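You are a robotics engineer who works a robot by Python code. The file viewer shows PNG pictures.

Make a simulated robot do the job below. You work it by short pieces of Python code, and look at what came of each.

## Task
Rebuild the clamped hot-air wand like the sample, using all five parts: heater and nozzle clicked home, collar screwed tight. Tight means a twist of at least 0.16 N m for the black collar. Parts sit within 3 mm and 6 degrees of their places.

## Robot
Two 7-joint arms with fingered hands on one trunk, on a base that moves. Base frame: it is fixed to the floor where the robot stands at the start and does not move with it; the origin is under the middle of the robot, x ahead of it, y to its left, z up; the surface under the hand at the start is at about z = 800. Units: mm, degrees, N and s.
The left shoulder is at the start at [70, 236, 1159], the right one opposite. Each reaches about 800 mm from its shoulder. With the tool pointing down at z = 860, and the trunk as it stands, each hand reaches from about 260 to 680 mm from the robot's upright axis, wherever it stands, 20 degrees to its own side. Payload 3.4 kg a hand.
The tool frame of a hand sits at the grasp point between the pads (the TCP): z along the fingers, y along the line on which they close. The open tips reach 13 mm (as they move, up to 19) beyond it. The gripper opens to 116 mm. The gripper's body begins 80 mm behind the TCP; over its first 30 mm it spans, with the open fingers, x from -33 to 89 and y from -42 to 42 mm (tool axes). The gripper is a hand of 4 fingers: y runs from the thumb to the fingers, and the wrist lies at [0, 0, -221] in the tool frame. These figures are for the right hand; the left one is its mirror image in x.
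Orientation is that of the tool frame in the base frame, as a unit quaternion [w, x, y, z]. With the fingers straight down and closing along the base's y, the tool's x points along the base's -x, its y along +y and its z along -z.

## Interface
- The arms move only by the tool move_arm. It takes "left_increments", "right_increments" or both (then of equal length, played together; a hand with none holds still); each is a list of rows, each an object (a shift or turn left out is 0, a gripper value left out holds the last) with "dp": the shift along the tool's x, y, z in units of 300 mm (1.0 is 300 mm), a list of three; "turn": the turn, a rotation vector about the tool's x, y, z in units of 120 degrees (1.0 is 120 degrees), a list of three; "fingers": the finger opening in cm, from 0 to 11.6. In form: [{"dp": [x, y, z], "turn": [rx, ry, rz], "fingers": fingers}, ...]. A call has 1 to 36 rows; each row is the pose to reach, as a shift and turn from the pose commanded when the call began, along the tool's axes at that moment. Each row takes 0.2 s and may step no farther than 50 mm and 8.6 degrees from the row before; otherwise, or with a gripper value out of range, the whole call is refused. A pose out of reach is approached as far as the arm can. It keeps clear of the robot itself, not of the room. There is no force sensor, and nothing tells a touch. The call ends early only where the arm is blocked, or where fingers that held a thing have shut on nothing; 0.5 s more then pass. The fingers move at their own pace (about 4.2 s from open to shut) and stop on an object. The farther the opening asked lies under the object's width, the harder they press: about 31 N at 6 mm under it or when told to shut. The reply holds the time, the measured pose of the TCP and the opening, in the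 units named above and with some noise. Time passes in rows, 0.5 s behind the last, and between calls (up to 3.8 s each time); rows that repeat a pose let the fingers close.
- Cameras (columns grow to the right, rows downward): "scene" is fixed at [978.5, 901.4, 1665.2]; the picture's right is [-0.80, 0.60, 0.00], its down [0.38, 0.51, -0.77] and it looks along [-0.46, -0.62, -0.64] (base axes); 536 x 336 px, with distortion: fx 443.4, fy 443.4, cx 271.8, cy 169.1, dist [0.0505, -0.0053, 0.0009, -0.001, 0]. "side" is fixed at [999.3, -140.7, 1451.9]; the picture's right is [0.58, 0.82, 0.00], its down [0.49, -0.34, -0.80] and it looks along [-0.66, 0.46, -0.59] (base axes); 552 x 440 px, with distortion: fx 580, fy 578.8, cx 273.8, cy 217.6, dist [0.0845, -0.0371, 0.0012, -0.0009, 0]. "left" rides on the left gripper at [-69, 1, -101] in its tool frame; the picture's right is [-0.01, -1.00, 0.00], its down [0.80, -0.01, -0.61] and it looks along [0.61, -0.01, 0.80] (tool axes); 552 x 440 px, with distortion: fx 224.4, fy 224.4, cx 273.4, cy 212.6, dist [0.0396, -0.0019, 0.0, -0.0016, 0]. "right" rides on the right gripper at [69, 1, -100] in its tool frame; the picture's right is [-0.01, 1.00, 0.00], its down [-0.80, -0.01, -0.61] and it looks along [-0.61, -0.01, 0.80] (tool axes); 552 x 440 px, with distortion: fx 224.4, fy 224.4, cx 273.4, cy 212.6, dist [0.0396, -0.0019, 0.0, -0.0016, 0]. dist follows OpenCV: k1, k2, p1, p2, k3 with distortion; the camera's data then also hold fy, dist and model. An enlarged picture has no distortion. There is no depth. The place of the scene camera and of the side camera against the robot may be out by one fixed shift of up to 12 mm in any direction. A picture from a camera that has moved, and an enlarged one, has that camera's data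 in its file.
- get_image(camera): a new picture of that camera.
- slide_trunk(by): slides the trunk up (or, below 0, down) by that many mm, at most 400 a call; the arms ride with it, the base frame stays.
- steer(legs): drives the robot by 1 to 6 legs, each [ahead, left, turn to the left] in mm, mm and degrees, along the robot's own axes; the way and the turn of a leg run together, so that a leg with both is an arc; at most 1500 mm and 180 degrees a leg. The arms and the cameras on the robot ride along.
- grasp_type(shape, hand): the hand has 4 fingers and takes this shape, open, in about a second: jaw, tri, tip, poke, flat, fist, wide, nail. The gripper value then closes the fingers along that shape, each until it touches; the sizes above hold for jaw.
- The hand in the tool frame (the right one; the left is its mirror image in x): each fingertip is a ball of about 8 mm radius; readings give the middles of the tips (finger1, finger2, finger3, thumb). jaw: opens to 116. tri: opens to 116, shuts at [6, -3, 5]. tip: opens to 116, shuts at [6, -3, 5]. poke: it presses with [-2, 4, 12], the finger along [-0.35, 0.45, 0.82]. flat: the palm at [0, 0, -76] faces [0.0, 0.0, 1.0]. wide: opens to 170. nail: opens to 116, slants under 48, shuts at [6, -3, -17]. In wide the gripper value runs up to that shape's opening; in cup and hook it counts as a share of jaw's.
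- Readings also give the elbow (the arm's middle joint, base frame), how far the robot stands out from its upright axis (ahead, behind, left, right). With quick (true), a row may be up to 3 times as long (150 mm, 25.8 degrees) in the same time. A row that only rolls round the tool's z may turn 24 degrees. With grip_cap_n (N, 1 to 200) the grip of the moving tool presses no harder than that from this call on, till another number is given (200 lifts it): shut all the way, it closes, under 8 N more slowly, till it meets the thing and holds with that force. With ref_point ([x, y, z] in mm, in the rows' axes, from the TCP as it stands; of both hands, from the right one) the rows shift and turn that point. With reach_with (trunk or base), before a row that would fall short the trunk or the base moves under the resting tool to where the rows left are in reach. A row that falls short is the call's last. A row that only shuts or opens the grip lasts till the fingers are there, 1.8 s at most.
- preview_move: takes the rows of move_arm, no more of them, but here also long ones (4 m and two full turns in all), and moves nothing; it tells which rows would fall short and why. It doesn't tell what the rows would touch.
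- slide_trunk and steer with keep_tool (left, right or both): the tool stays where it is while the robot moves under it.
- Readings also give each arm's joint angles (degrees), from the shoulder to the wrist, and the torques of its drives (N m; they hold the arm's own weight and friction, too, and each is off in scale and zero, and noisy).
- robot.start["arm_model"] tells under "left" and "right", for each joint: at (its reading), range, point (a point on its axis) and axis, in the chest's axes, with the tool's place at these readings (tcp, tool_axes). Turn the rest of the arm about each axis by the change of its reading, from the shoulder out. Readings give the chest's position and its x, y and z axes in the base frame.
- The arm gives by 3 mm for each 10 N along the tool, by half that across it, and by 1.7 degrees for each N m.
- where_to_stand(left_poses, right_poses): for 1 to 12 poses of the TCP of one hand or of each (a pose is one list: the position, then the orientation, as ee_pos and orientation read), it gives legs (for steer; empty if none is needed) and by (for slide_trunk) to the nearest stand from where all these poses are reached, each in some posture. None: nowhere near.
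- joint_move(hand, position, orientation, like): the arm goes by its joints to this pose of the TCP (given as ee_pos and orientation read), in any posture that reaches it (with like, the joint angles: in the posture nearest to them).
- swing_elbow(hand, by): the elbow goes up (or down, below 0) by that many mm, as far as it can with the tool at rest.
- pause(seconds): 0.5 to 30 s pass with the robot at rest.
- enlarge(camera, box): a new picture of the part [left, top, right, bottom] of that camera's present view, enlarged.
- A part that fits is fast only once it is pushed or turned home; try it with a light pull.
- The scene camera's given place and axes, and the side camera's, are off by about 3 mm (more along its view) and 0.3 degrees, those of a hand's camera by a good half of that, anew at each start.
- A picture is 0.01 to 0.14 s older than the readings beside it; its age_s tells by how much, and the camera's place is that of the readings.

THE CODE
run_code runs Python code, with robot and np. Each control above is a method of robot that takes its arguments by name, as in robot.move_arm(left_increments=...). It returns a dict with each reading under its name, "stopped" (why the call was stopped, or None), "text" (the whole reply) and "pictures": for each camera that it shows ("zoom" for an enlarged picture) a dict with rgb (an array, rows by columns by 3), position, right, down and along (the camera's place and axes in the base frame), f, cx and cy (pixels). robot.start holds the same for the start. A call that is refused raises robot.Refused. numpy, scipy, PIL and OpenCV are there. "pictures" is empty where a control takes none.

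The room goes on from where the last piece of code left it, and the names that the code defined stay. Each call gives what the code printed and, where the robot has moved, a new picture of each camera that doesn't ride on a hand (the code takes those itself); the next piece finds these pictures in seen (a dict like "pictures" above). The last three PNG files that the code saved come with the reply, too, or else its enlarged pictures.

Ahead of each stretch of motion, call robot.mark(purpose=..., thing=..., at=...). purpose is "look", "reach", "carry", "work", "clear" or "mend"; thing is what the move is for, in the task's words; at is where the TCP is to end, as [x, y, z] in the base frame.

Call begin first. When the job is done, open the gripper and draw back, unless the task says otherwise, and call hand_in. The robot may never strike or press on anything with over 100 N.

Request:
begin()

```text
The code runs in /workdir/runs/start0.
time: 0.0
left_ee_pos: [401.4, 409.4, 1151.3]
left_orientation: [-0.001, -0.001, 1.0, -0.001]
left_opening: 115.9
left_shape: jaw
left_fingertips: [[-18.6, 66.0, 4.5], [19.0, 65.7, 5.0], [18.7, -66.7, 4.4], [-19.4, -65.9, 5.3]]
left_joint angles: [-5.4, 119.6, 22.8, 96.1, 121.6, -101.2, 106.8]
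left_joint torques: [4.62, 7.8, 3.62, -2.76, 0.0, 0.05, 0.03]
left_elbow: [107.8, 468.1, 1296.9]
right_ee_pos: [494.3, -4.8, 1164.0]
right_orientation: [0.001, 0.0, 1.0, -0.001]
right_opening: 115.7
right_shape: jaw
right_fingertips: [[19.3, 65.8, 5.1], [-19.5, 65.9, 4.4], [-19.5, -66.7, 4.8], [19.5, -66.0, 4.4]]
right_joint angles: [108.3, 4.0, -72.2, 59.3, 97.0, -115.2, -30.3]
right_joint torques: [15.66, -0.05, 5.45, -0.23, 0.0, -0.15, 0.04]
right_elbow: [328.7, -228.6, 1254.4]
trunk travel left (down, up): [-665.0, 275.0]
robot x, y, heading: [-0.1, 0.1, 0.1]
stands out: [542.0, 263.0, 542.0, 300.0]
chest position: [3.0, 2.4, 1158.6]
chest axes: [[1.0, 0.0, -0.0026], [0.0, 1.0, -0.0015], [0.0026, 0.0015, 1.0]]
at 0 s; pictures: scene, side
```

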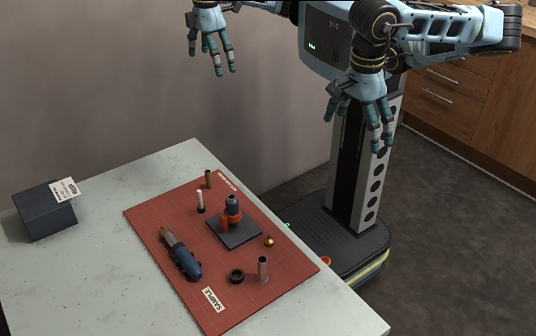

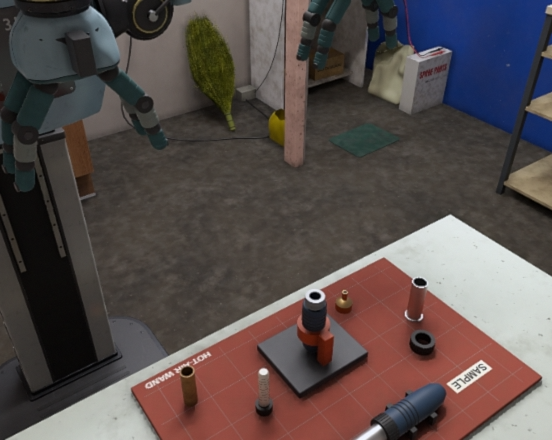

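```python
import json
print(robot.start.keys())
print(robot.start['arm_model'])
from PIL import Image
def save(p,name):
    Image.fromarray(np.asarray(p['rgb']).astype('uint8')).save(name)
z1=robot.enlarge(camera='scene',box=[140,150,310,320])
p=z1['pictures']['zoom']; print({k:(v if k!='rgb' else v.shape) for k,v in p.items()})
save(p,'a.png')
z2=robot.enlarge(camera='side',box=[270,260,450,400])
p=z2['pictures']['zoom']; print({k:(v if k!='rgb' else v.shape) for k,v in p.items()})
save(p,'b.png')
z3=robot.enlarge(camera='side',box=[160,340,300,440])
p=z3['pictures']['zoom']; save(p,'c.png')
print(z3['text'])
```

```text
dict_keys(['stopped', 'text', 'time', 'left_ee_pos', 'left_orientation', 'left_opening', 'left_shape', 'left_fingertips', 'left_joint angles', 'left_joint torques', 'left_elbow', 'right_ee_pos', 'right_orientation', 'right_opening', 'right_shape', 'right_fingertips', 'right_joint angles', 'right_joint torques', 'right_elbow', 'trunk travel left (down, up)', 'robot x, y, heading', 'stands out', 'chest position', 'chest axes', 'pictures', 'arm_model'])
{'left': {'at': [-5.35, 119.56, 22.83, 96.13, 121.63, -101.23, 106.85], 'range': [[-66.0, 170.0], [-23.0, 147.0], [-147.0, 147.0], [2.0, 144.0], [-164.0, 164.0], [-115.0, 115.0], [-172.0, 172.0]], 'point': [[67.0, 167.5, 0.5], [67.0, 234.4, 0.6], [70.7, 305.7, 41.0], [106.4, 466.6, 142.6], [201.7, 463.2, 176.6], [395.4, 404.7, 217.5], [395.6, 404.8, 162.5]], 'axis': [[0.0, -1.0, -0.0015], [0.9959, 0.0001, -0.0907], [-0.0448, -0.8691, -0.4926], [0.3137, 0.456, -0.8329], [-0.9383, 0.2836, -0.1982], [-0.2887, -0.9574, -0.0033], [-0.0043, -0.0021, 1.0]], 'slides': [False, False, False, False, False, False, False], 'tcp': [396.3, 405.2, -3.9], 'tool_axes': [[-1.0, -0.0012, -0.0043], [-0.0012, 1.0, 0.0021], [0.0043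, 0.0021, -1.0]]}, 'right': {'at': [108.31, 4.05, -72.22, 59.34, 96.97, -115.23, -30.25], 'range': [[-66.0, 170.0], [-23.0, 147.0], [-147.0, 147.0], [2.0, 144.0], [-164.0, 164.0], [-115.0, 115.0], [-172.0, 172.0]], 'point': [[67.0, -170.9, 0.0], [67.0, -237.8, -0.1], [144.6, -243.6, 25.8], [324.8, -230.0, 95.2], [392.8, -169.9, 140.2], [486.5, -8.8, 228.9], [486.7, -8.7, 173.9]], 'axis': [[0.0, -1.0, -0.0015], [0.3166, 0.0014, -0.9485], [0.9462, -0.0711, 0.3157], [-0.322, -0.306, 0.8959], [0.4541, 0.7804, 0.4297], [0.8637, -0.5041, 0.0028], [0.0043, 0.0019, -1.0]], 'slides': [False, False, False, False, False, False, False], 'tcp': [487.4, -8.4, 7.5], 'tool_axes': [[-1.0, 0.0003, -0.0043], [0.0003, 1.0, 0.0019], [0.0043, 0.0019, -1.0]]}}
{'position': array([ 978.5,  901.4, 1665.2]), 'right': array([-0.8031,  0.5958,  0.    ]), 'down': array([ 0.3796,  0.5117, -0.7708]), 'along': array([-0.4592, -0.619 , -0.6371]), 'f': 870.7, 'cx': 359.1, 'cy': 37.5, 'age_s': 0.085, 'rgb': (332, 536, 3)}
{'position': array([ 999.3, -140.7, 1451.9]), 'right': array([0.5759, 0.8175, 0.    ]), 'down': array([ 0.4855, -0.342 , -0.8046]), 'along': array([-0.6578,  0.4633, -0.5939]), 'f': 1791.4, 'cx': 11.5, 'cy': -123.4, 'age_s': 0.072, 'rgb': (443, 552, 3)}
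3.97 times; it has an f, cx and cy of its own
at 0 s; pictures: a.png, b.png, c.png
```

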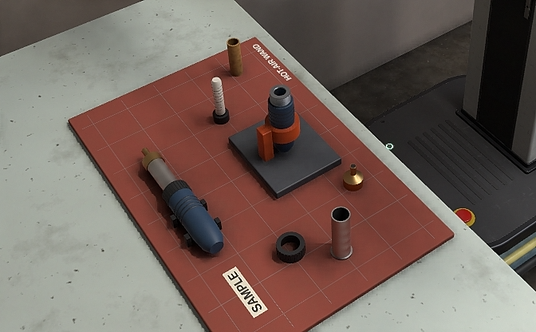

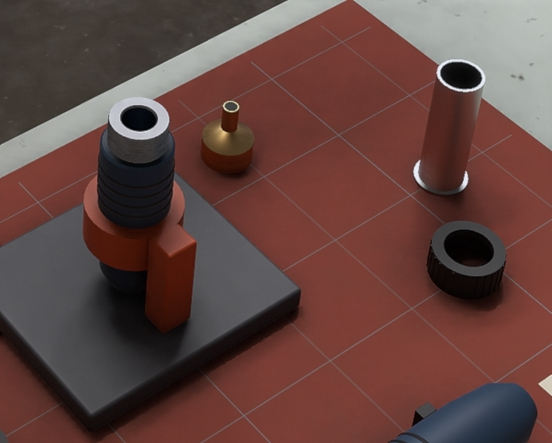

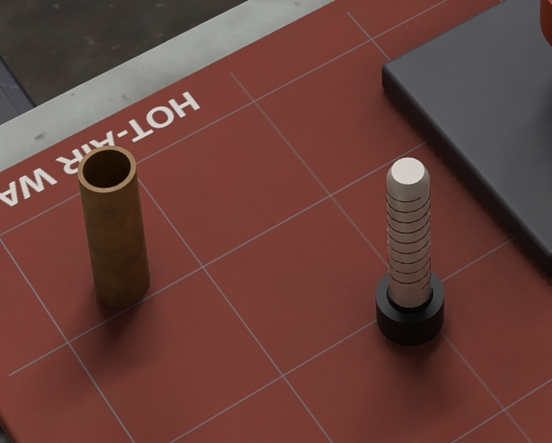

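```python
import cv2
def zoom(cam,cx,cy,w,name=None,up=1):
    W,H=(536,336) if cam=='scene' else (552,440)
    h=w*H/W
    box=[cx-w/2,cy-h/2,cx+w/2,cy+h/2]
    dx=max(0,-box[0])-max(0,box[2]-W); dy=max(0,-box[1])-max(0,box[3]-H)
    box=[int(round(box[0]+dx)),int(round(box[1]+dy)),int(round(box[2]+dx)),int(round(box[3]+dy))]
    r=robot.enlarge(camera=cam,box=box)
    p=r['pictures']['zoom']
    if name:
        im=np.asarray(p['rgb']).astype('uint8')
        if up!=1: im=cv2.resize(im,None,fx=up,fy=up,interpolation=cv2.INTER_CUBIC)
        Image.fromarray(im).save(name)
    return p
Z={}
Z['sample_sc']=zoom('scene',181,252,100,'a.png',2)
Z['handle_sc']=zoom('scene',234,219,90,'b.png',2)
Z['handle_si']=zoom('side',315,318,92,'c.png',2)
for k,p in Z.items(): print(k,{k:(v if k!='rgb' else v.shape) for k,v in p.items()})
```

```text
sample_sc {'position': array([ 978.5,  901.4, 1665.2]), 'right': array([-0.8031,  0.5958,  0.    ]), 'down': array([ 0.3796,  0.5117, -0.7708]), 'along': array([-0.4592, -0.619 , -0.6371]), 'f': 2377.1, 'cx': 751.6, 'cy': -276.1, 'age_s': 0.085, 'rgb': (332, 536, 3)}
handle_sc {'position': array([ 978.5,  901.4, 1665.2]), 'right': array([-0.8031,  0.5958,  0.    ]), 'down': array([ 0.3796,  0.5117, -0.7708]), 'along': array([-0.4592, -0.619 , -0.6371]), 'f': 2634.8, 'cx': 492.0, 'cy': -130.0, 'age_s': 0.085, 'rgb': (332, 536, 3)}
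handle_si {'position': array([ 999.3, -140.7, 1451.9]), 'right': array([0.5759, 0.8175, 0.    ]), 'down': array([ 0.4855, -0.342 , -0.8046]), 'along': array([-0.6578,  0.4633, -0.5939]), 'f': 3488.7, 'cx': 28.9, 'cy': -381.0, 'age_s': 0.072, 'rgb': (443, 552, 3)}
at 0 s; pictures: a.png, b.png, c.png
```

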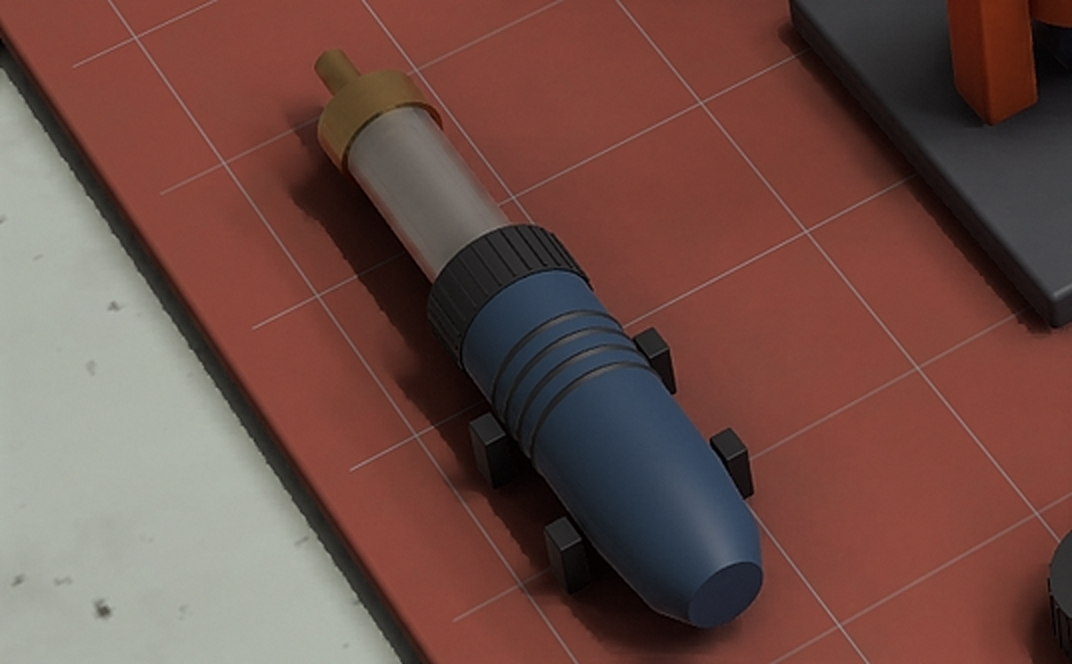

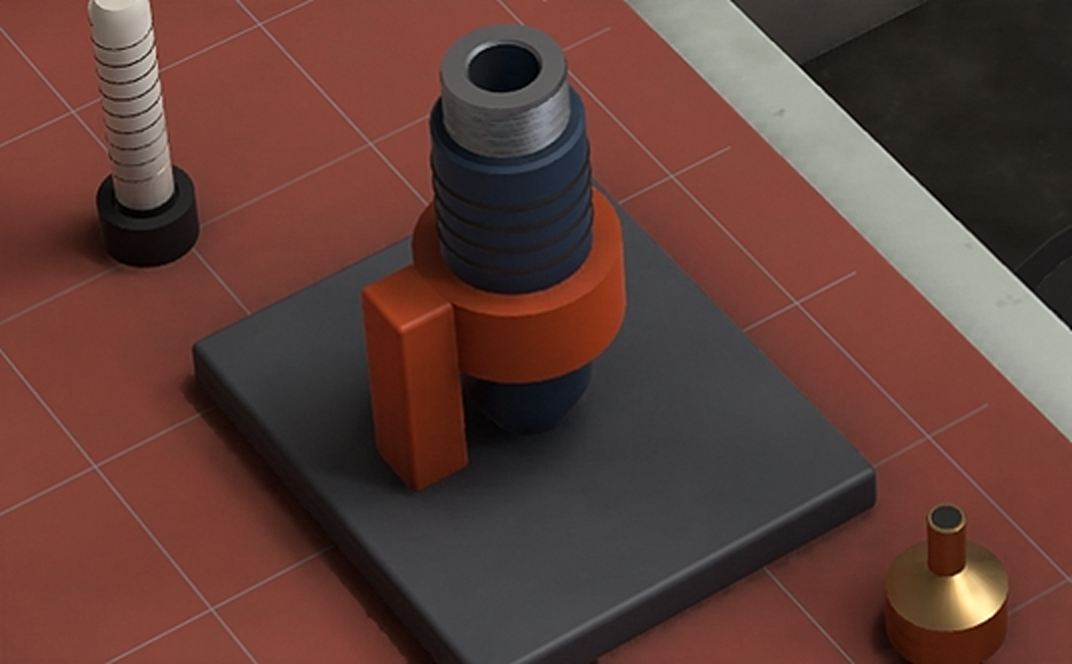

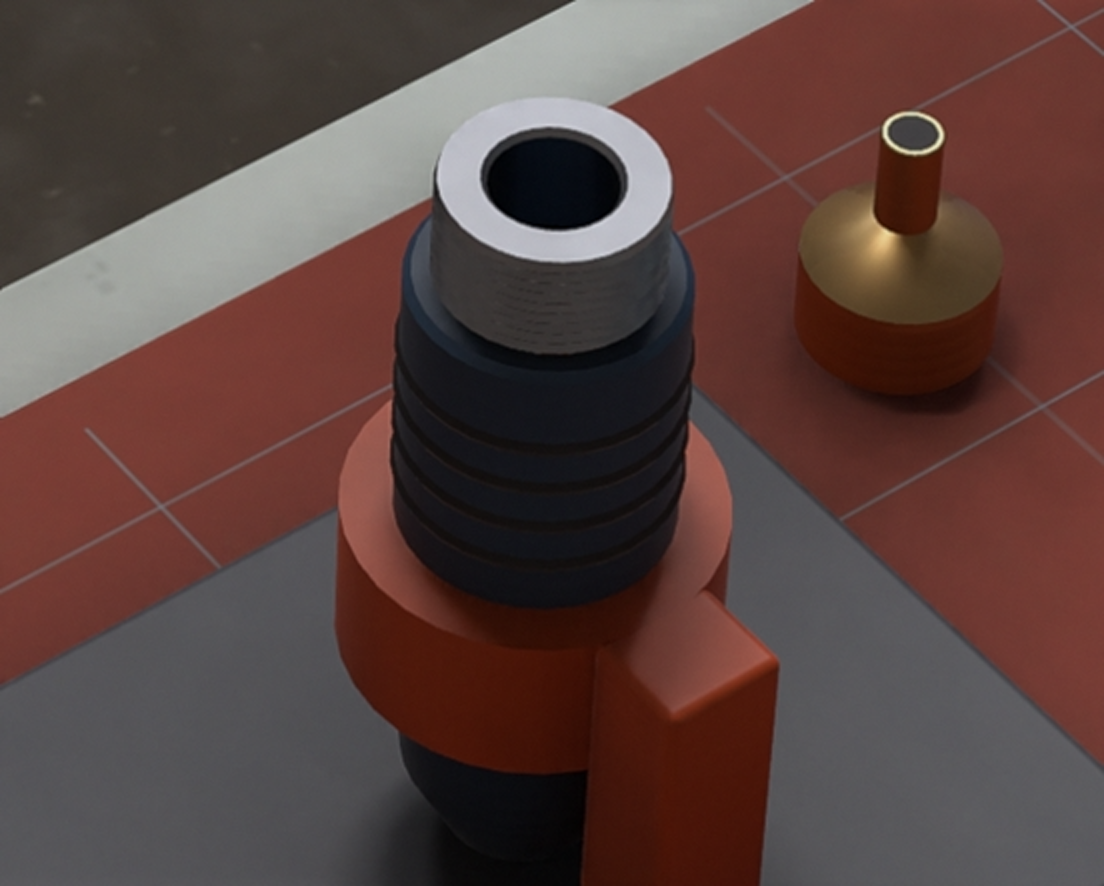

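```python
Z['tube_si']=zoom('side',420,316,104,'a.png',2)
Z['heater_si']=zoom('side',264,392,92,'b.png',2)
Z['sleeve_si']=zoom('side',189,386,92,'c.png',2)
for k in ['tube_si','heater_si','sleeve_si']: p=Z[k]; print(k,p['f'],p['cx'],p['cy'],p['rgb'].shape)
```

```text
tube_si 3114.9 -502.9 -303.9 (443, 552, 3)
heater_si 3500.9 334.6 -823.7 (443, 552, 3)
sleeve_si 3507.1 783.7 -788.1 (443, 552, 3)
at 0 s; pictures: a.png, b.png, c.png
```

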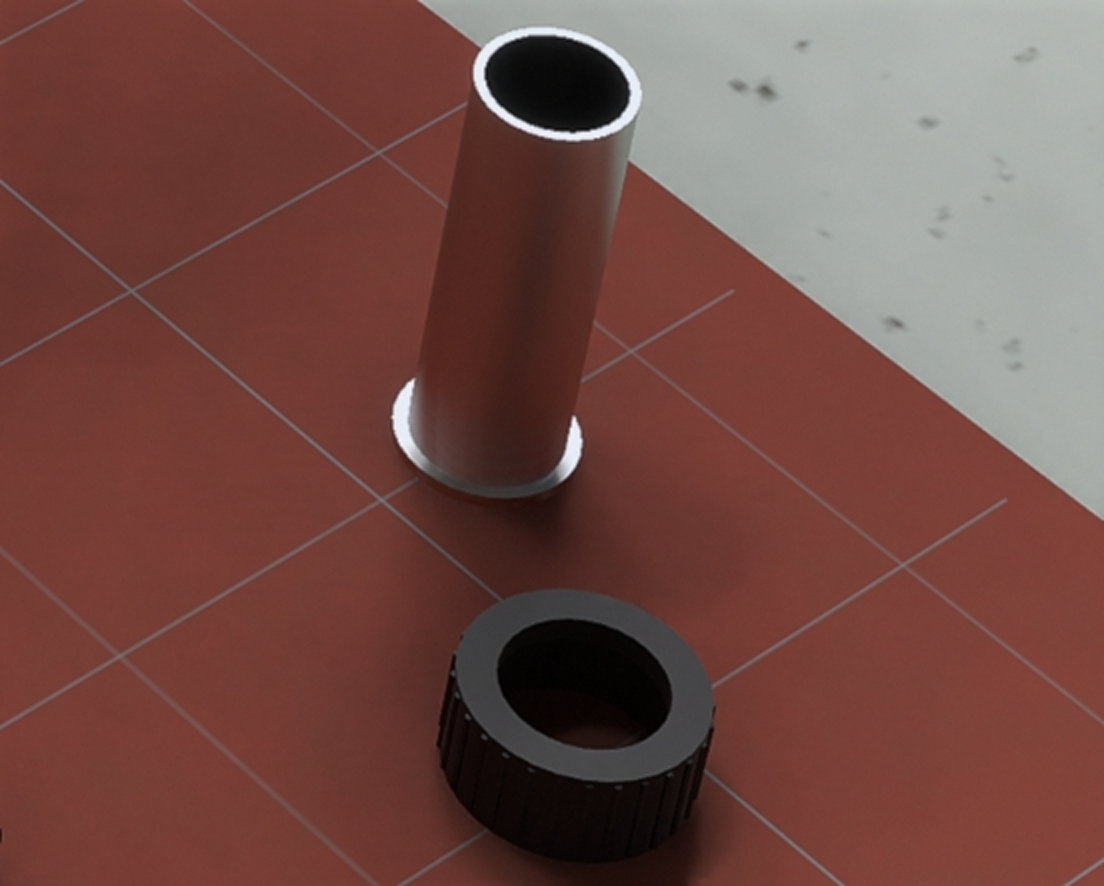

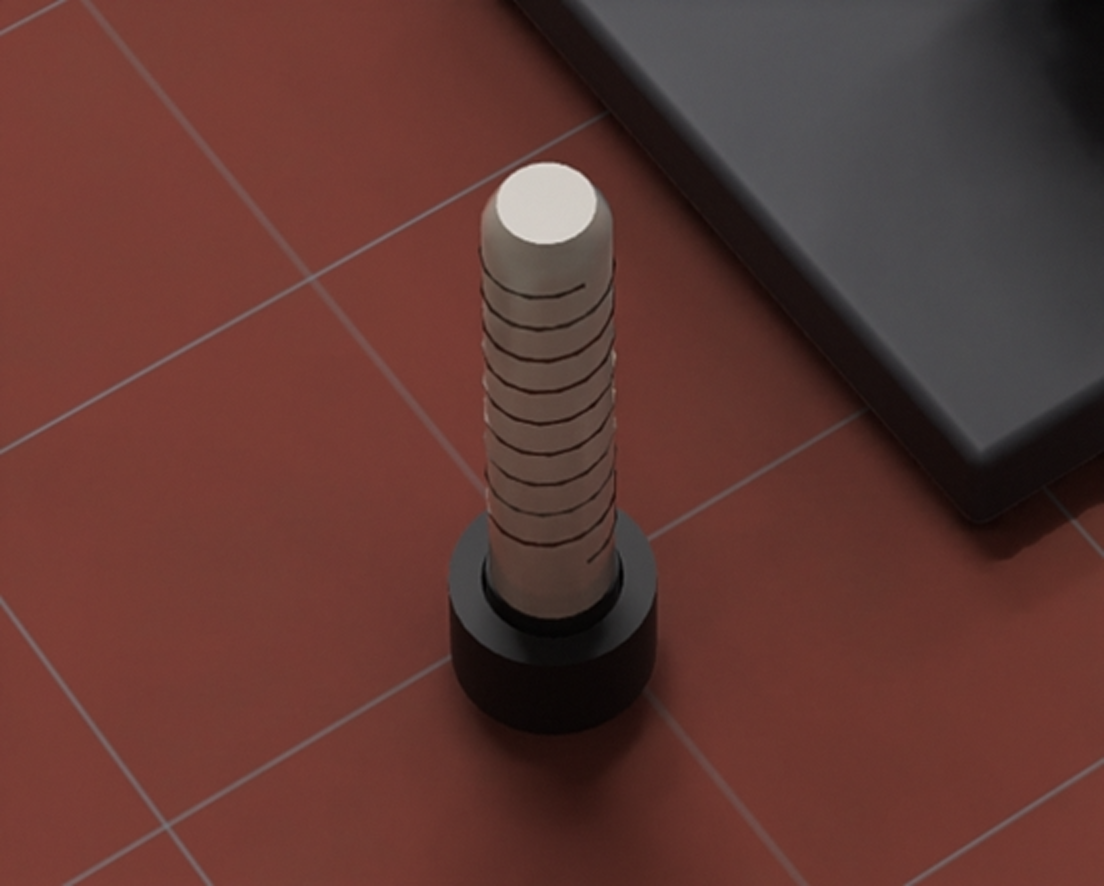

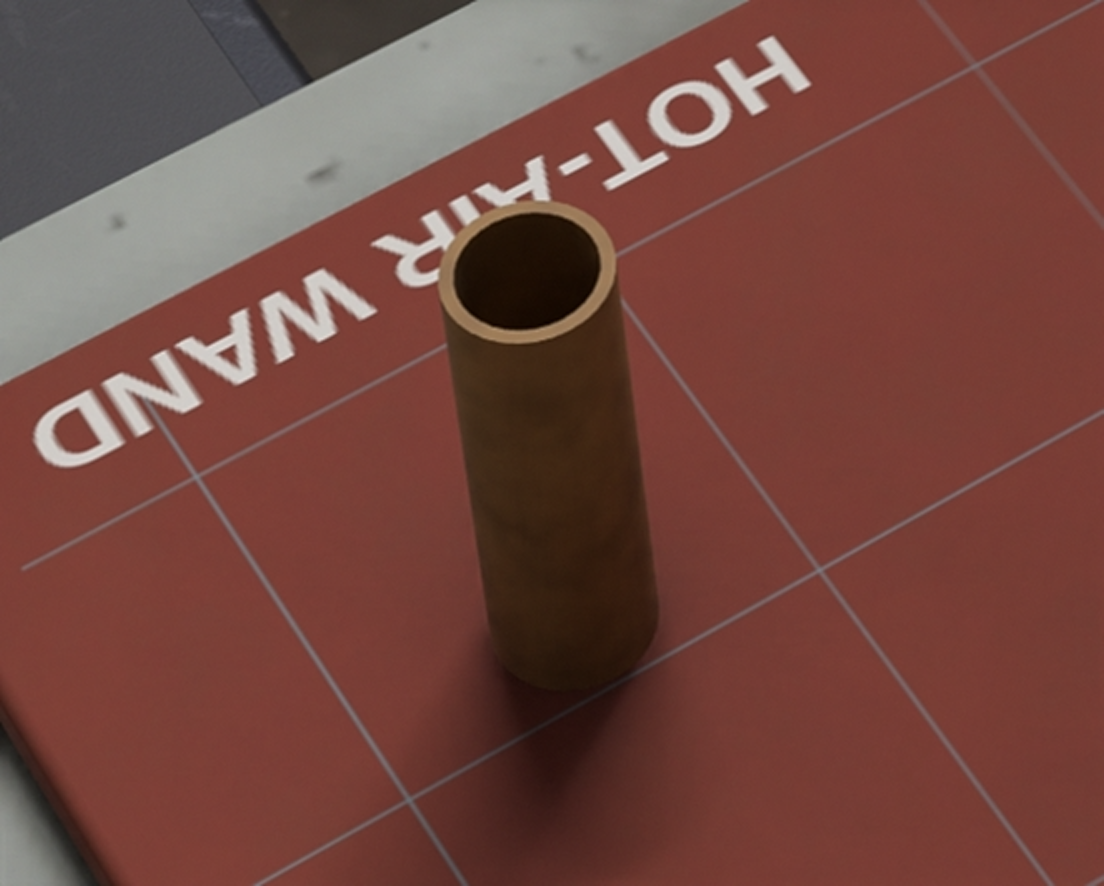

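```python
Z['tube_sc']=zoom('scene',250,268,90,'a.png',2)
Z['heater_sc']=zoom('scene',205,192,90,'b.png',2)
Z['noz_sc']=zoom('scene',268,240,90,'c.png',2)
for k in ['tube_sc','heater_sc','noz_sc']: p=Z[k]; print(k,p['f'],p['cx'],p['cy'],p['rgb'].shape)
```

```text
tube_sc 2646.3 397.4 -422.0 (332, 536, 3)
heater_sc 2631.0 662.9 30.0 (332, 536, 3)
noz_sc 2638.6 290.5 -255.1 (332, 536, 3)
at 0 s; pictures: a.png, b.png, c.png
```

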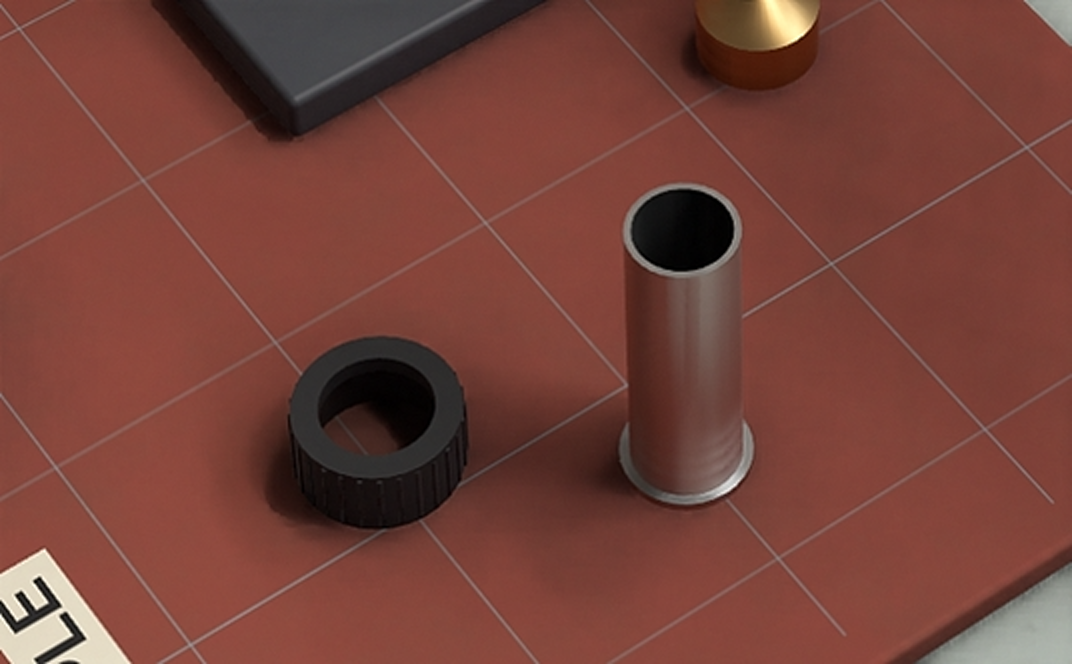

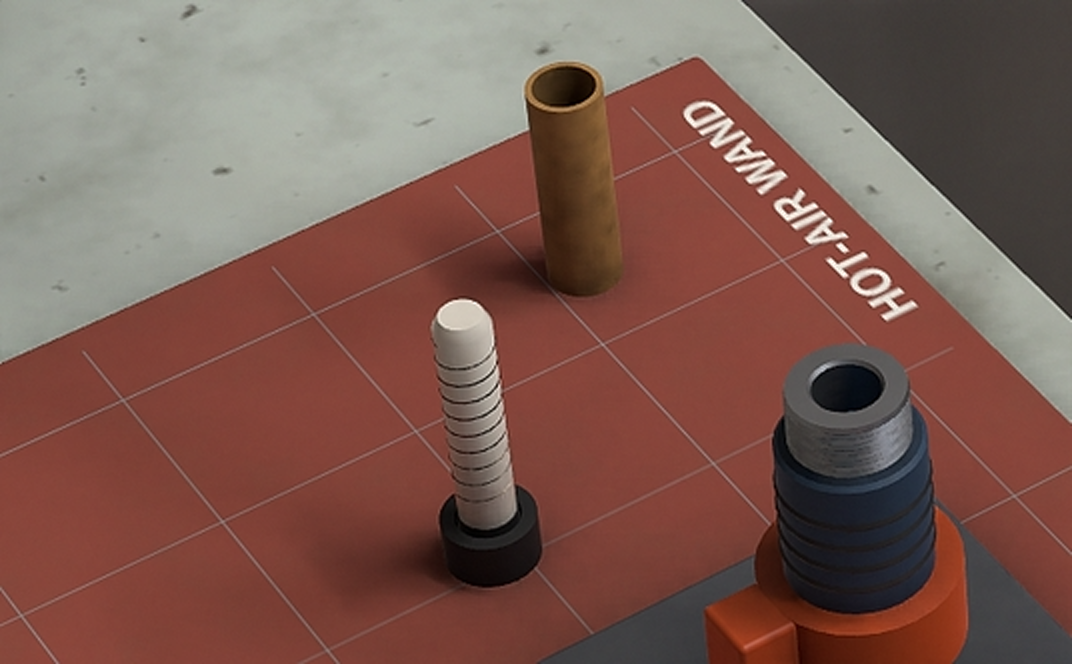

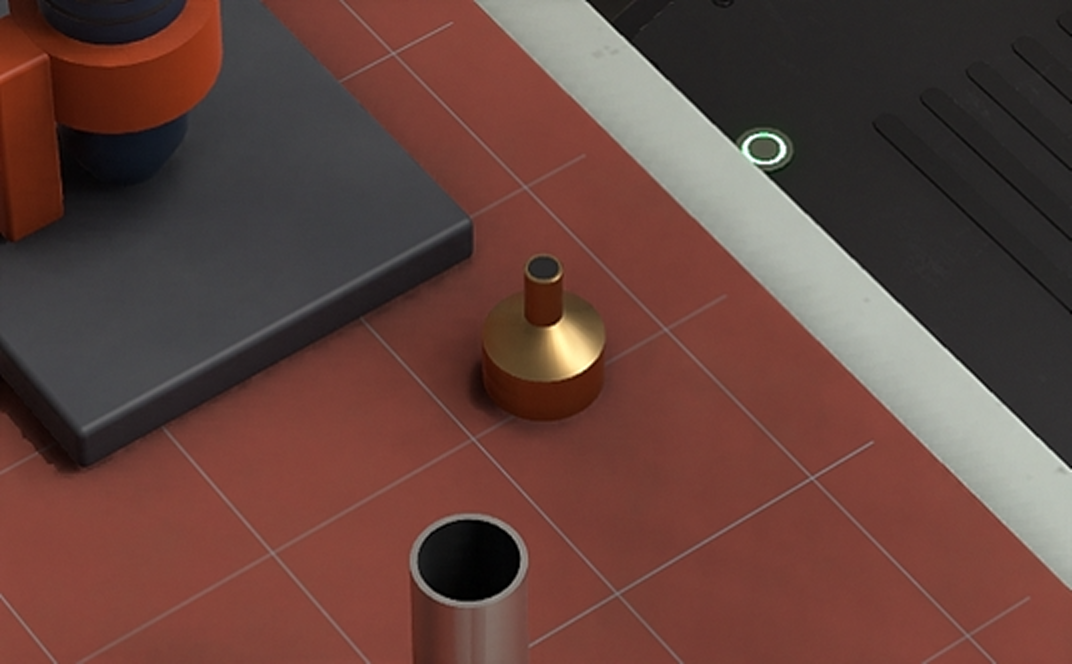

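```python
def ray(p,u,v,up=1):
    if up!=1:
        u=(u+0.5)/up-0.5; v=(v+0.5)/up-0.5
    d=np.array(p['right'])*(u-p['cx'])/p['f']+np.array(p['down'])*(v-p['cy'])/p.get('fy',p['f'])+np.array(p['along'])
    return np.array(p['position'],float),d/np.linalg.norm(d)
def tri(rs):
    A=np.zeros((3,3));b=np.zeros(3)
    for o,d in rs:
        M=np.eye(3)-np.outer(d,d);A+=M;b+=M@o
    x=np.linalg.solve(A,b)
    return x,[round(float(np.linalg.norm(np.cross(x-o,d))),2) for o,d in rs]
def onz(r,z):
    o,d=r;return o+d*(z-o[2])/d[2]
np.set_printoptions(precision=2,suppress=True,linewidth=160)
pts={
'handle_top':[('handle_sc',504,66),('handle_si',554,179)],
'noz_top':[('noz_sc',543,267),('handle_si',912,133)],
'tube_top':[('tube_sc',682,229),('tube_si',557,84)],
'collar_top':[('tube_sc',377,407),('tube_si',584,685)],
'heater_top':[('heater_sc',460,315),('heater_si',546,203)],
'sleeve_top':[('heater_sc',564,87),('sleeve_si',527,271)],
}
for k,v in pts.items():
    print(k,*tri([ray(Z[n],u,w,2) for n,u,w in v]))
L=robot.get_image(camera='left');R=robot.get_image(camera='right')
pl=L['pictures']['left'];pr=R['pictures']['right']
print({k:(v if k!='rgb' else v.shape) for k,v in pl.items()})
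print({k:(v if k!='rgb' else v.shape) for k,v in pr.items()})
print(L.keys())
def save2(p,name,up=2):
    im=np.asarray(p['rgb']).astype('uint8')
    Image.fromarray(cv2.resize(im,None,fx=up,fy=up,interpolation=cv2.INTER_CUBIC)).save(name)
save2(pl,'a.png');save2(pr,'b.png')
```

```text
handle_top [589.4  212.48 930.03] [0.13, 0.13]
noz_top [547.12 306.9  851.2 ] [0.27, 0.27]
tube_top [618.89 381.95 885.24] [0.61, 0.61]
collar_top [666.87 347.56 833.47] [0.87, 0.87]
heater_top [624.85 108.02 892.39] [0.02, 0.02]
sleeve_top [560.35  38.77 878.03] [0.49, 0.49]
{'position': array([ 471.3,  409.7, 1252.6]), 'right': array([ 0.01, -1.  ,  0.  ]), 'down': array([-0.79, -0.01,  0.61]), 'along': array([-0.61, -0.01, -0.79]), 'f': 224.4, 'cx': 273.4, 'cy': 212.6, 'fy': 224.4, 'dist': array([ 0.04, -0.  ,  0.  , -0.  ,  0.  ]), 'model': 'radial', 'age_s': 0.075, 'rgb': (440, 552, 3)}
{'position': array([ 424.4,   -3.8, 1264.9]), 'right': array([ 0.01,  1.  , -0.  ]), 'down': array([ 0.8 , -0.01,  0.61]), 'along': array([ 0.61, -0.01, -0.8 ]), 'f': 224.4, 'cx': 273.4, 'cy': 212.6, 'fy': 224.4, 'dist': array([ 0.04, -0.  ,  0.  , -0.  ,  0.  ]), 'model': 'radial', 'age_s': 0.086, 'rgb': (440, 552, 3)}
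dict_keys(['stopped', 'text', 'taken', 'pictures'])
at 0 s; pictures: a.png, b.png
```

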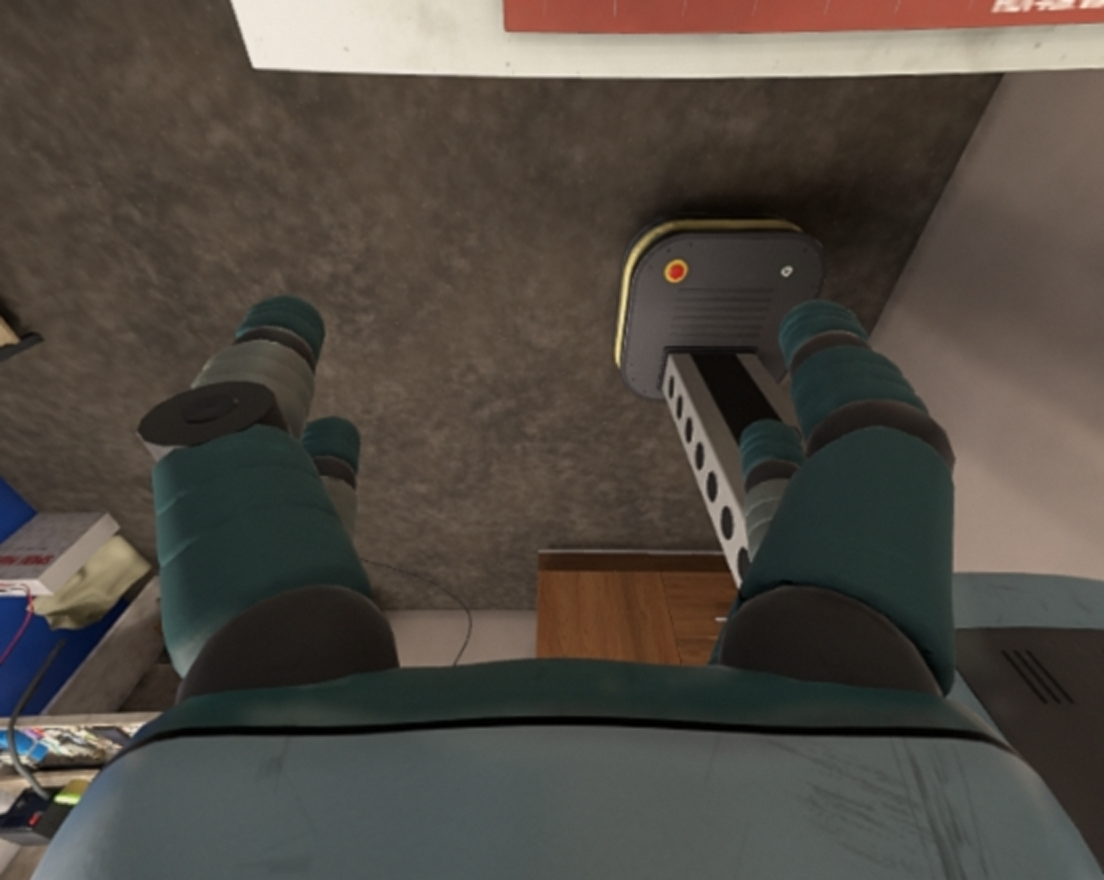

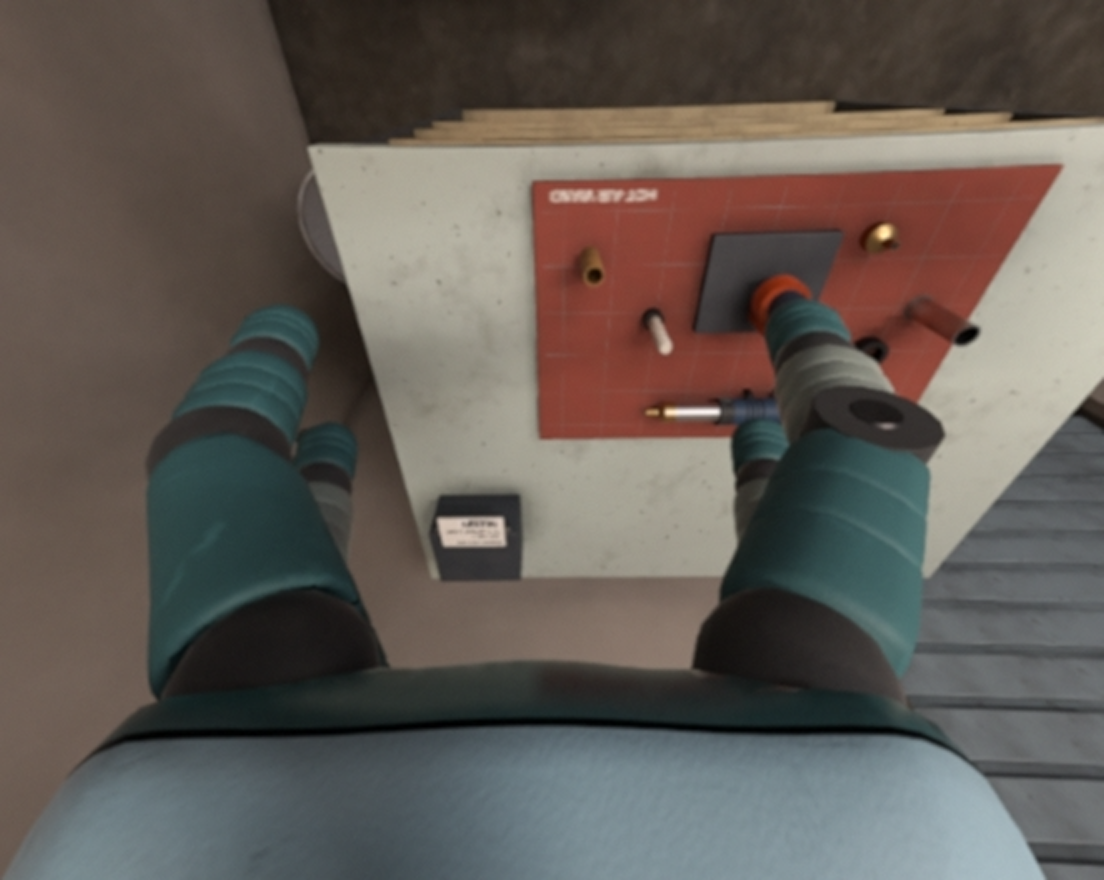

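```python
zoom('scene',62,192,90,'a.png',2)
Z['r0']=zoom('right',312,150,92,'b.png',2)
Z['r1']=zoom('right',450,145,100,'c.png',2)
for k in ['r0','r1']: p=Z[k]; print(k,{k:(v if k!='rgb' else v.shape) for k,v in p.items()})
```

```text
r0 {'position': array([ 424.4,   -3.8, 1264.9]), 'right': array([ 0.01,  1.  , -0.  ]), 'down': array([ 0.8 , -0.01,  0.61]), 'along': array([ 0.61, -0.01, -0.8 ]), 'f': 1351.4, 'cx': 44.4, 'cy': 595.5, 'age_s': 0.086, 'rgb': (443, 552, 3)}
r1 {'position': array([ 424.4,   -3.8, 1264.9]), 'right': array([ 0.01,  1.  , -0.  ]), 'down': array([ 0.8 , -0.01,  0.61]), 'along': array([ 0.61, -0.01, -0.8 ]), 'f': 1258.5, 'cx': -688.7, 'cy': 592.3, 'age_s': 0.086, 'rgb': (443, 552, 3)}
at 0 s; pictures: a.png, b.png, c.png
```

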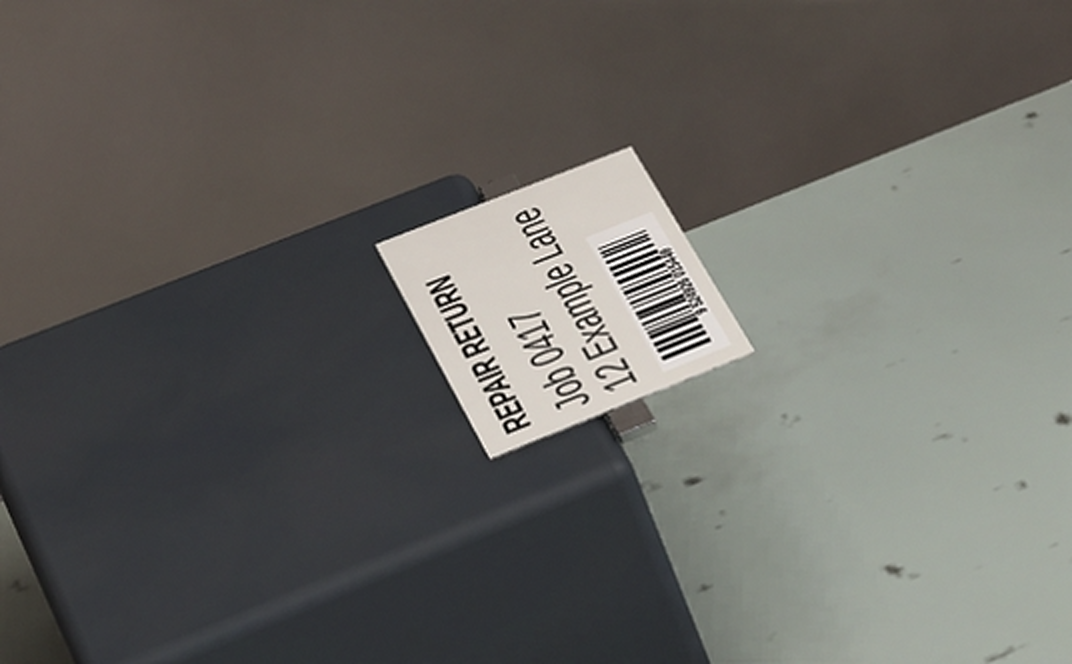

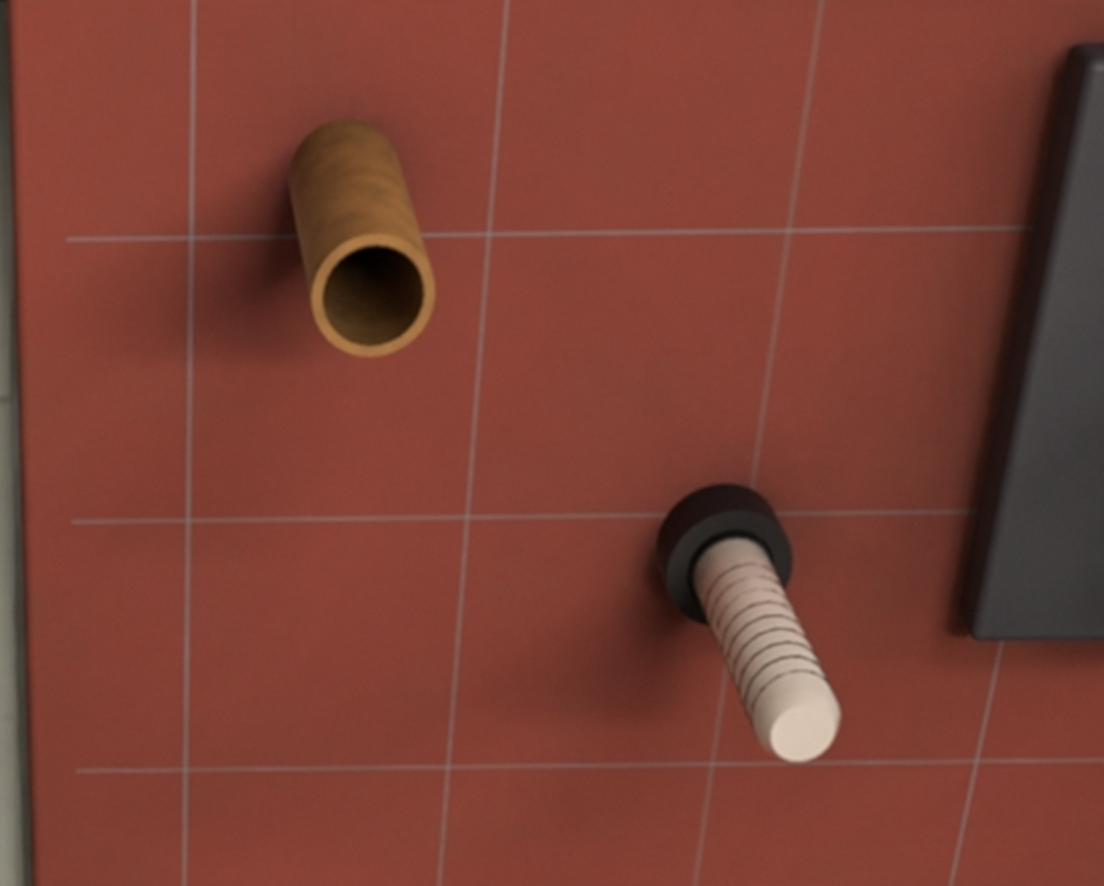

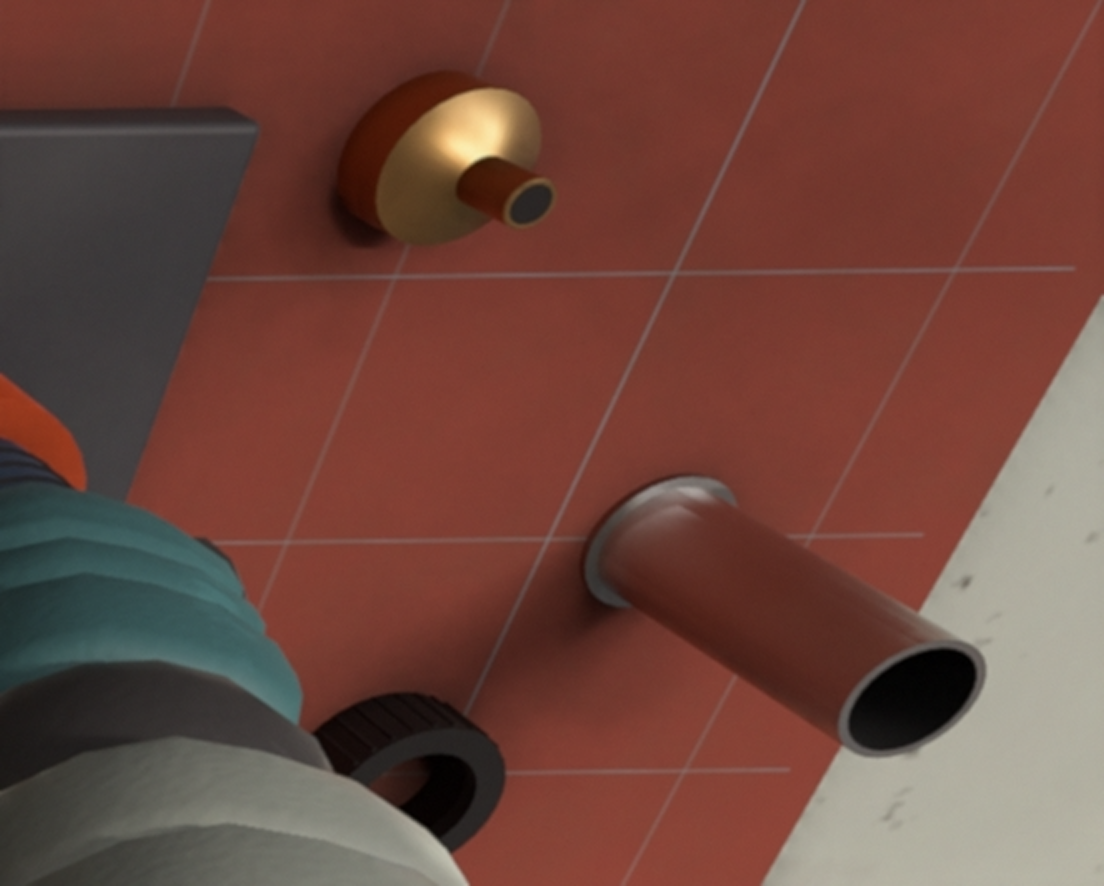

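```python
from scipy.optimize import least_squares
from scipy.ndimage import map_coordinates, gaussian_filter
from scipy.spatial.transform import Rotation as Rot
def proj(p,X):
    X=np.atleast_2d(X)-np.array(p['position'])
    M=np.array([p['right'],p['down'],p['along']],float)
    c=X@np.linalg.inv(M)
    x=c[:,0]/c[:,2];y=c[:,1]/c[:,2]
    if 'dist' in p and p['dist'] is not None:
        k1,k2,p1,p2,k3=p['dist'];r2=x*x+y*y;s=1+k1*r2+k2*r2**2+k3*r2**3
        x,y=x*s+2*p1*x*y+p2*(r2+2*x*x),y*s+p1*(r2+2*y*y)+2*p2*x*y
    return np.c_[x*p['f']+p['cx'],y*p.get('fy',p['f'])+p['cy']]
def circ(c,r,a,ax=(0,0,1)):
    ax=np.array(ax,float);ax/=np.linalg.norm(ax)
    e1=np.array([1.,0,0]);e1-=ax*(ax@e1);e1/=np.linalg.norm(e1);e2=np.cross(ax,e1)
    return np.array(c)+r*(np.outer(np.cos(a),e1)+np.outer(np.sin(a),e2))
def edges(p,c,r,arc=None,w=4,n=72,thr=4,ax=(0,0,1)):
    # arc relative to the direction toward the camera (deg)
    d=np.array(p['position'])-np.array(c);a0=np.arctan2(d[1],d[0])
    a=a0+np.radians(np.linspace(-180,180,n,endpoint=False) if arc is None else np.linspace(arc[0],arc[1],n))
    q=proj(p,circ(c,r,a,ax));t=proj(p,circ(c,r,a+1e-3,ax))-q
    nn=np.c_[t[:,1],-t[:,0]];nn/=np.linalg.norm(nn,axis=1)[:,None]
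    if '_g' not in p: p['_g']=gaussian_filter(np.asarray(p['rgb'],float),(0.7,0.7,0))
    s=np.arange(-w,w+.01,0.25);out=[]
    H,W=p['_g'].shape[:2]
    for qi,ni in zip(q,nn):
        P=qi+np.outer(s,ni)
        if P.min()<1 or P[:,0].max()>W-2 or P[:,1].max()>H-2: continue
        v=np.stack([map_coordinates(p['_g'][...,k],[P[:,1],P[:,0]],order=1) for k in range(3)],1)
        g=np.linalg.norm(v[4:]-v[:-4],axis=1);i=int(np.argmax(g))
        if g[i]<thr or i==0 or i==len(g)-1: continue
        lo=max(0,i-3);hi=min(len(g),i+4);ww=np.clip(g[lo:hi]-0.6*g[i],0,None)
        out.append(qi+ni*(s[2:-2][lo:hi]@ww/ww.sum()))
    return np.array(out).reshape(-1,2)
def rays(p,q):
    d=np.outer((q[:,0]-p['cx'])/p['f'],p['right'])+np.outer((q[:,1]-p['cy'])/p.get('fy',p['f']),p['down'])+np.array(p['along'])
    return np.array(p['position'],float),d
def cres(p,q,c,r,ax=(0,0,1)):
    # pixel distance from points to the projected circle
    a=np.linspace(0,2*np.pi,241);C=proj(p,circ(c,r,a,ax))
    m=(C[1:]+C[:-1])/2;t=C[1:]-C[:-1];nn=np.c_[t[:,1],-t[:,0]];nn/=np.linalg.norm(nn,axis=1)[:,None]
    i=np.argmin(((q[:,None]-m[None])**2).sum(2),1)
    return ((q-m[i])*nn[i]).sum(1)
def fitc(ps,c,r,arc=None,free='xyzr',ws=(5,3,2),thr=4):
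    v=np.r_[c,r].astype(float);idx=['xyzr'.index(k) for k in free]
    for w in ws:
        E=[edges(p,v[:3],v[3],arc,w,thr=thr) for p in ps]
        def f(x):
            u=v.copy();u[idx]=x
            return np.concatenate([cres(p,e,u[:3],u[3]) for p,e in zip(ps,E) if len(e)])
        s=least_squares(f,v[idx],loss='cauchy',f_scale=0.5,diff_step=None,x_scale=1.0)
        v[idx]=s.x
    return v,round(float(np.median(np.abs(s.fun))),2),[len(e) for e in E]
def overlay(p,cs,name,up=2,pts=None):
    im=cv2.resize(np.asarray(p['rgb']).astype('uint8'),None,fx=up,fy=up,interpolation=cv2.INTER_CUBIC).copy()
    for cc in cs:
        c,r=cc[0],cc[1];ax=cc[2] if len(cc)>2 else (0,0,1)
        q=(proj(p,circ(c,r,np.linspace(0,2*np.pi,60),ax))+.5)*up-.5
        for u,v in q:
            if abs(u)<1e4 and abs(v)<1e4: cv2.circle(im,(int(round(u)),int(round(v))),1,(0,255,0),-1)
    if pts is not None:
        for u,v in (proj(p,pts)+.5)*up-.5: cv2.drawMarker(im,(int(round(u)),int(round(v))),(0,255,255),cv2.MARKER_CROSS,12,1)
    Image.fromarray(im).save(name)
F={}
for k,ns,c,r in [('h_out',['handle_sc','handle_si'],[589.4,212.5,930],12.8),('h_in',['handle_sc','handle_si'],[589.4,212.5,930],7.8),
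 ('t_out',['tube_sc','tube_si'],[618.9,382,885.2],11.2),('t_in',['tube_sc','tube_si'],[618.9,382,885.2],9.7),
 ('c_out',['tube_sc','tube_si'],[666.9,347.6,833.5],17.2),('c_in',['tube_sc','tube_si'],[666.9,347.6,833.5],11.6),
 ('he_top',['heater_sc','heater_si'],[624.85,108,892.4],4.9),
 ('s_out',['heater_sc','sleeve_si'],[560.35,38.8,878],8.9),('s_in',['heater_sc','sleeve_si'],[560.35,38.8,878],7.4),
 ('n_top',['noz_sc','handle_si'],[547.1,306.9,851.2],4),('n_sh',['noz_sc','handle_si'],[547.1,306.9,829],12.7)]:
    F[k]=fitc([Z[n] for n in ns],c,r,ws=(3,2,2));print(k,F[k])
    for n in ns: print('    ',n,fitc([Z[n]],F[k][0][:3],F[k][0][3],free='xyr',ws=(3,2)))
# mat level
for a,b in [(('tube_sc',832,264),('tube_si',379,153)),(('tube_sc',779,558),('tube_si',904,565)),(('heater_sc',604,343),('sleeve_si',820,570)),(('heater_sc',498,232),('sleeve_si',409,799))]:
    print(tri([ray(Z[a[0]],a[1],a[2],2),ray(Z[b[0]],b[1],b[2],2)]))
```

```text
h_out (array([589.61, 212.35, 930.25,  12.52]), 0.13, [71, 72])
     handle_sc (array([589.47, 212.3 , 930.25,  12.62]), 0.09, [68])
     handle_si (array([589.64, 212.35, 930.25,  12.49]), 0.1, [72])
h_in (array([589.56, 212.39, 930.23,   7.81]), 0.08, [36, 72])
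     handle_sc (array([589.86, 213.05, 930.23,   7.24]), 0.13, [70])
     handle_si (array([589.57, 212.39, 930.23,   7.82]), 0.07, [72])
t_out (array([618.88, 381.92, 885.27,  10.3 ]), 0.32, [54, 54])
     tube_sc (array([619.63, 382.31, 885.27,   9.61]), 0.06, [72])
     tube_si (array([618.86, 381.92, 885.27,  10.22]), 0.33, [54])
t_in (array([619.58, 382.28, 885.23,   9.6 ]), 0.11, [72, 40])
     tube_sc (array([619.61, 382.29, 885.23,   9.61]), 0.06, [72])
     tube_si (array([619.09, 382.37, 885.23,   9.95]), 0.36, [43])
c_out (array([666.84, 347.59, 833.62,  17.5 ]), 0.44, [35, 34])
     tube_sc (array([667.84, 347.66, 833.62,  16.64]), 0.08, [71])
     tube_si (array([666.57, 347.45, 833.62,  17.33]), 0.31, [36])
c_in (array([667.82, 347.61, 833.53,  11.32]), 0.1, [71, 8])
     tube_sc (array([667.82, 347.61, 833.53,  11.32]), 0.1, [71])
     tube_si (array([665.7 , 347.92, 833.53,  11.18]), 0.08, [72])
he_top (array([624.91, 107.97, 892.54,   4.99]), 0.12, [66, 72])
     heater_sc (array([624.79, 108.  , 892.54,   5.07]), 0.08, [68])
     heater_si (array([624.92, 107.97, 892.54,   4.98]), 0.1, [72])
s_out (array([560.89,  38.74, 877.98,   8.99]), 0.17, [50, 68])
     heater_sc (array([560.77,  37.87, 877.98,   8.34]), 0.28, [64])
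     sleeve_si (array([560.89,  38.74, 877.98,   9.  ]), 0.1, [68])
s_in (array([561.16,  38.62, 878.39,   7.4 ]), 0.1, [41, 72])
     heater_sc (array([559.99,  38.42, 878.39,   7.49]), 0.07, [72])
     sleeve_si (array([561.16,  38.62, 878.39,   7.4 ]), 0.07, [72])
n_top (array([546.56, 307.32, 850.85,   3.83]), 0.18, [48, 72])
     noz_sc (array([547.31, 306.89, 850.85,   3.13]), 0.09, [71])
     handle_si (array([546.55, 307.32, 850.85,   3.84]), 0.13, [70])
n_sh (array([547.2 , 306.59, 830.07,  12.85]), 0.11, [62, 19])
     noz_sc (array([547.19, 306.59, 830.07,  12.85]), 0.08, [62])
     handle_si (array([546.18, 307.66, 830.07,  12.71]), 0.09, [65])
(array([587.73, 384.17, 850.49]), [2.22, 2.22])
(array([642.95, 418.83, 817.36]), [21.66, 21.66])
(array([569.86,  63.4 , 820.5 ]), [0.4, 0.4])
(array([570.26,  14.05, 820.88]), [0.26, 0.26])
at 0 s; pictures: none, as the robot has not moved
```

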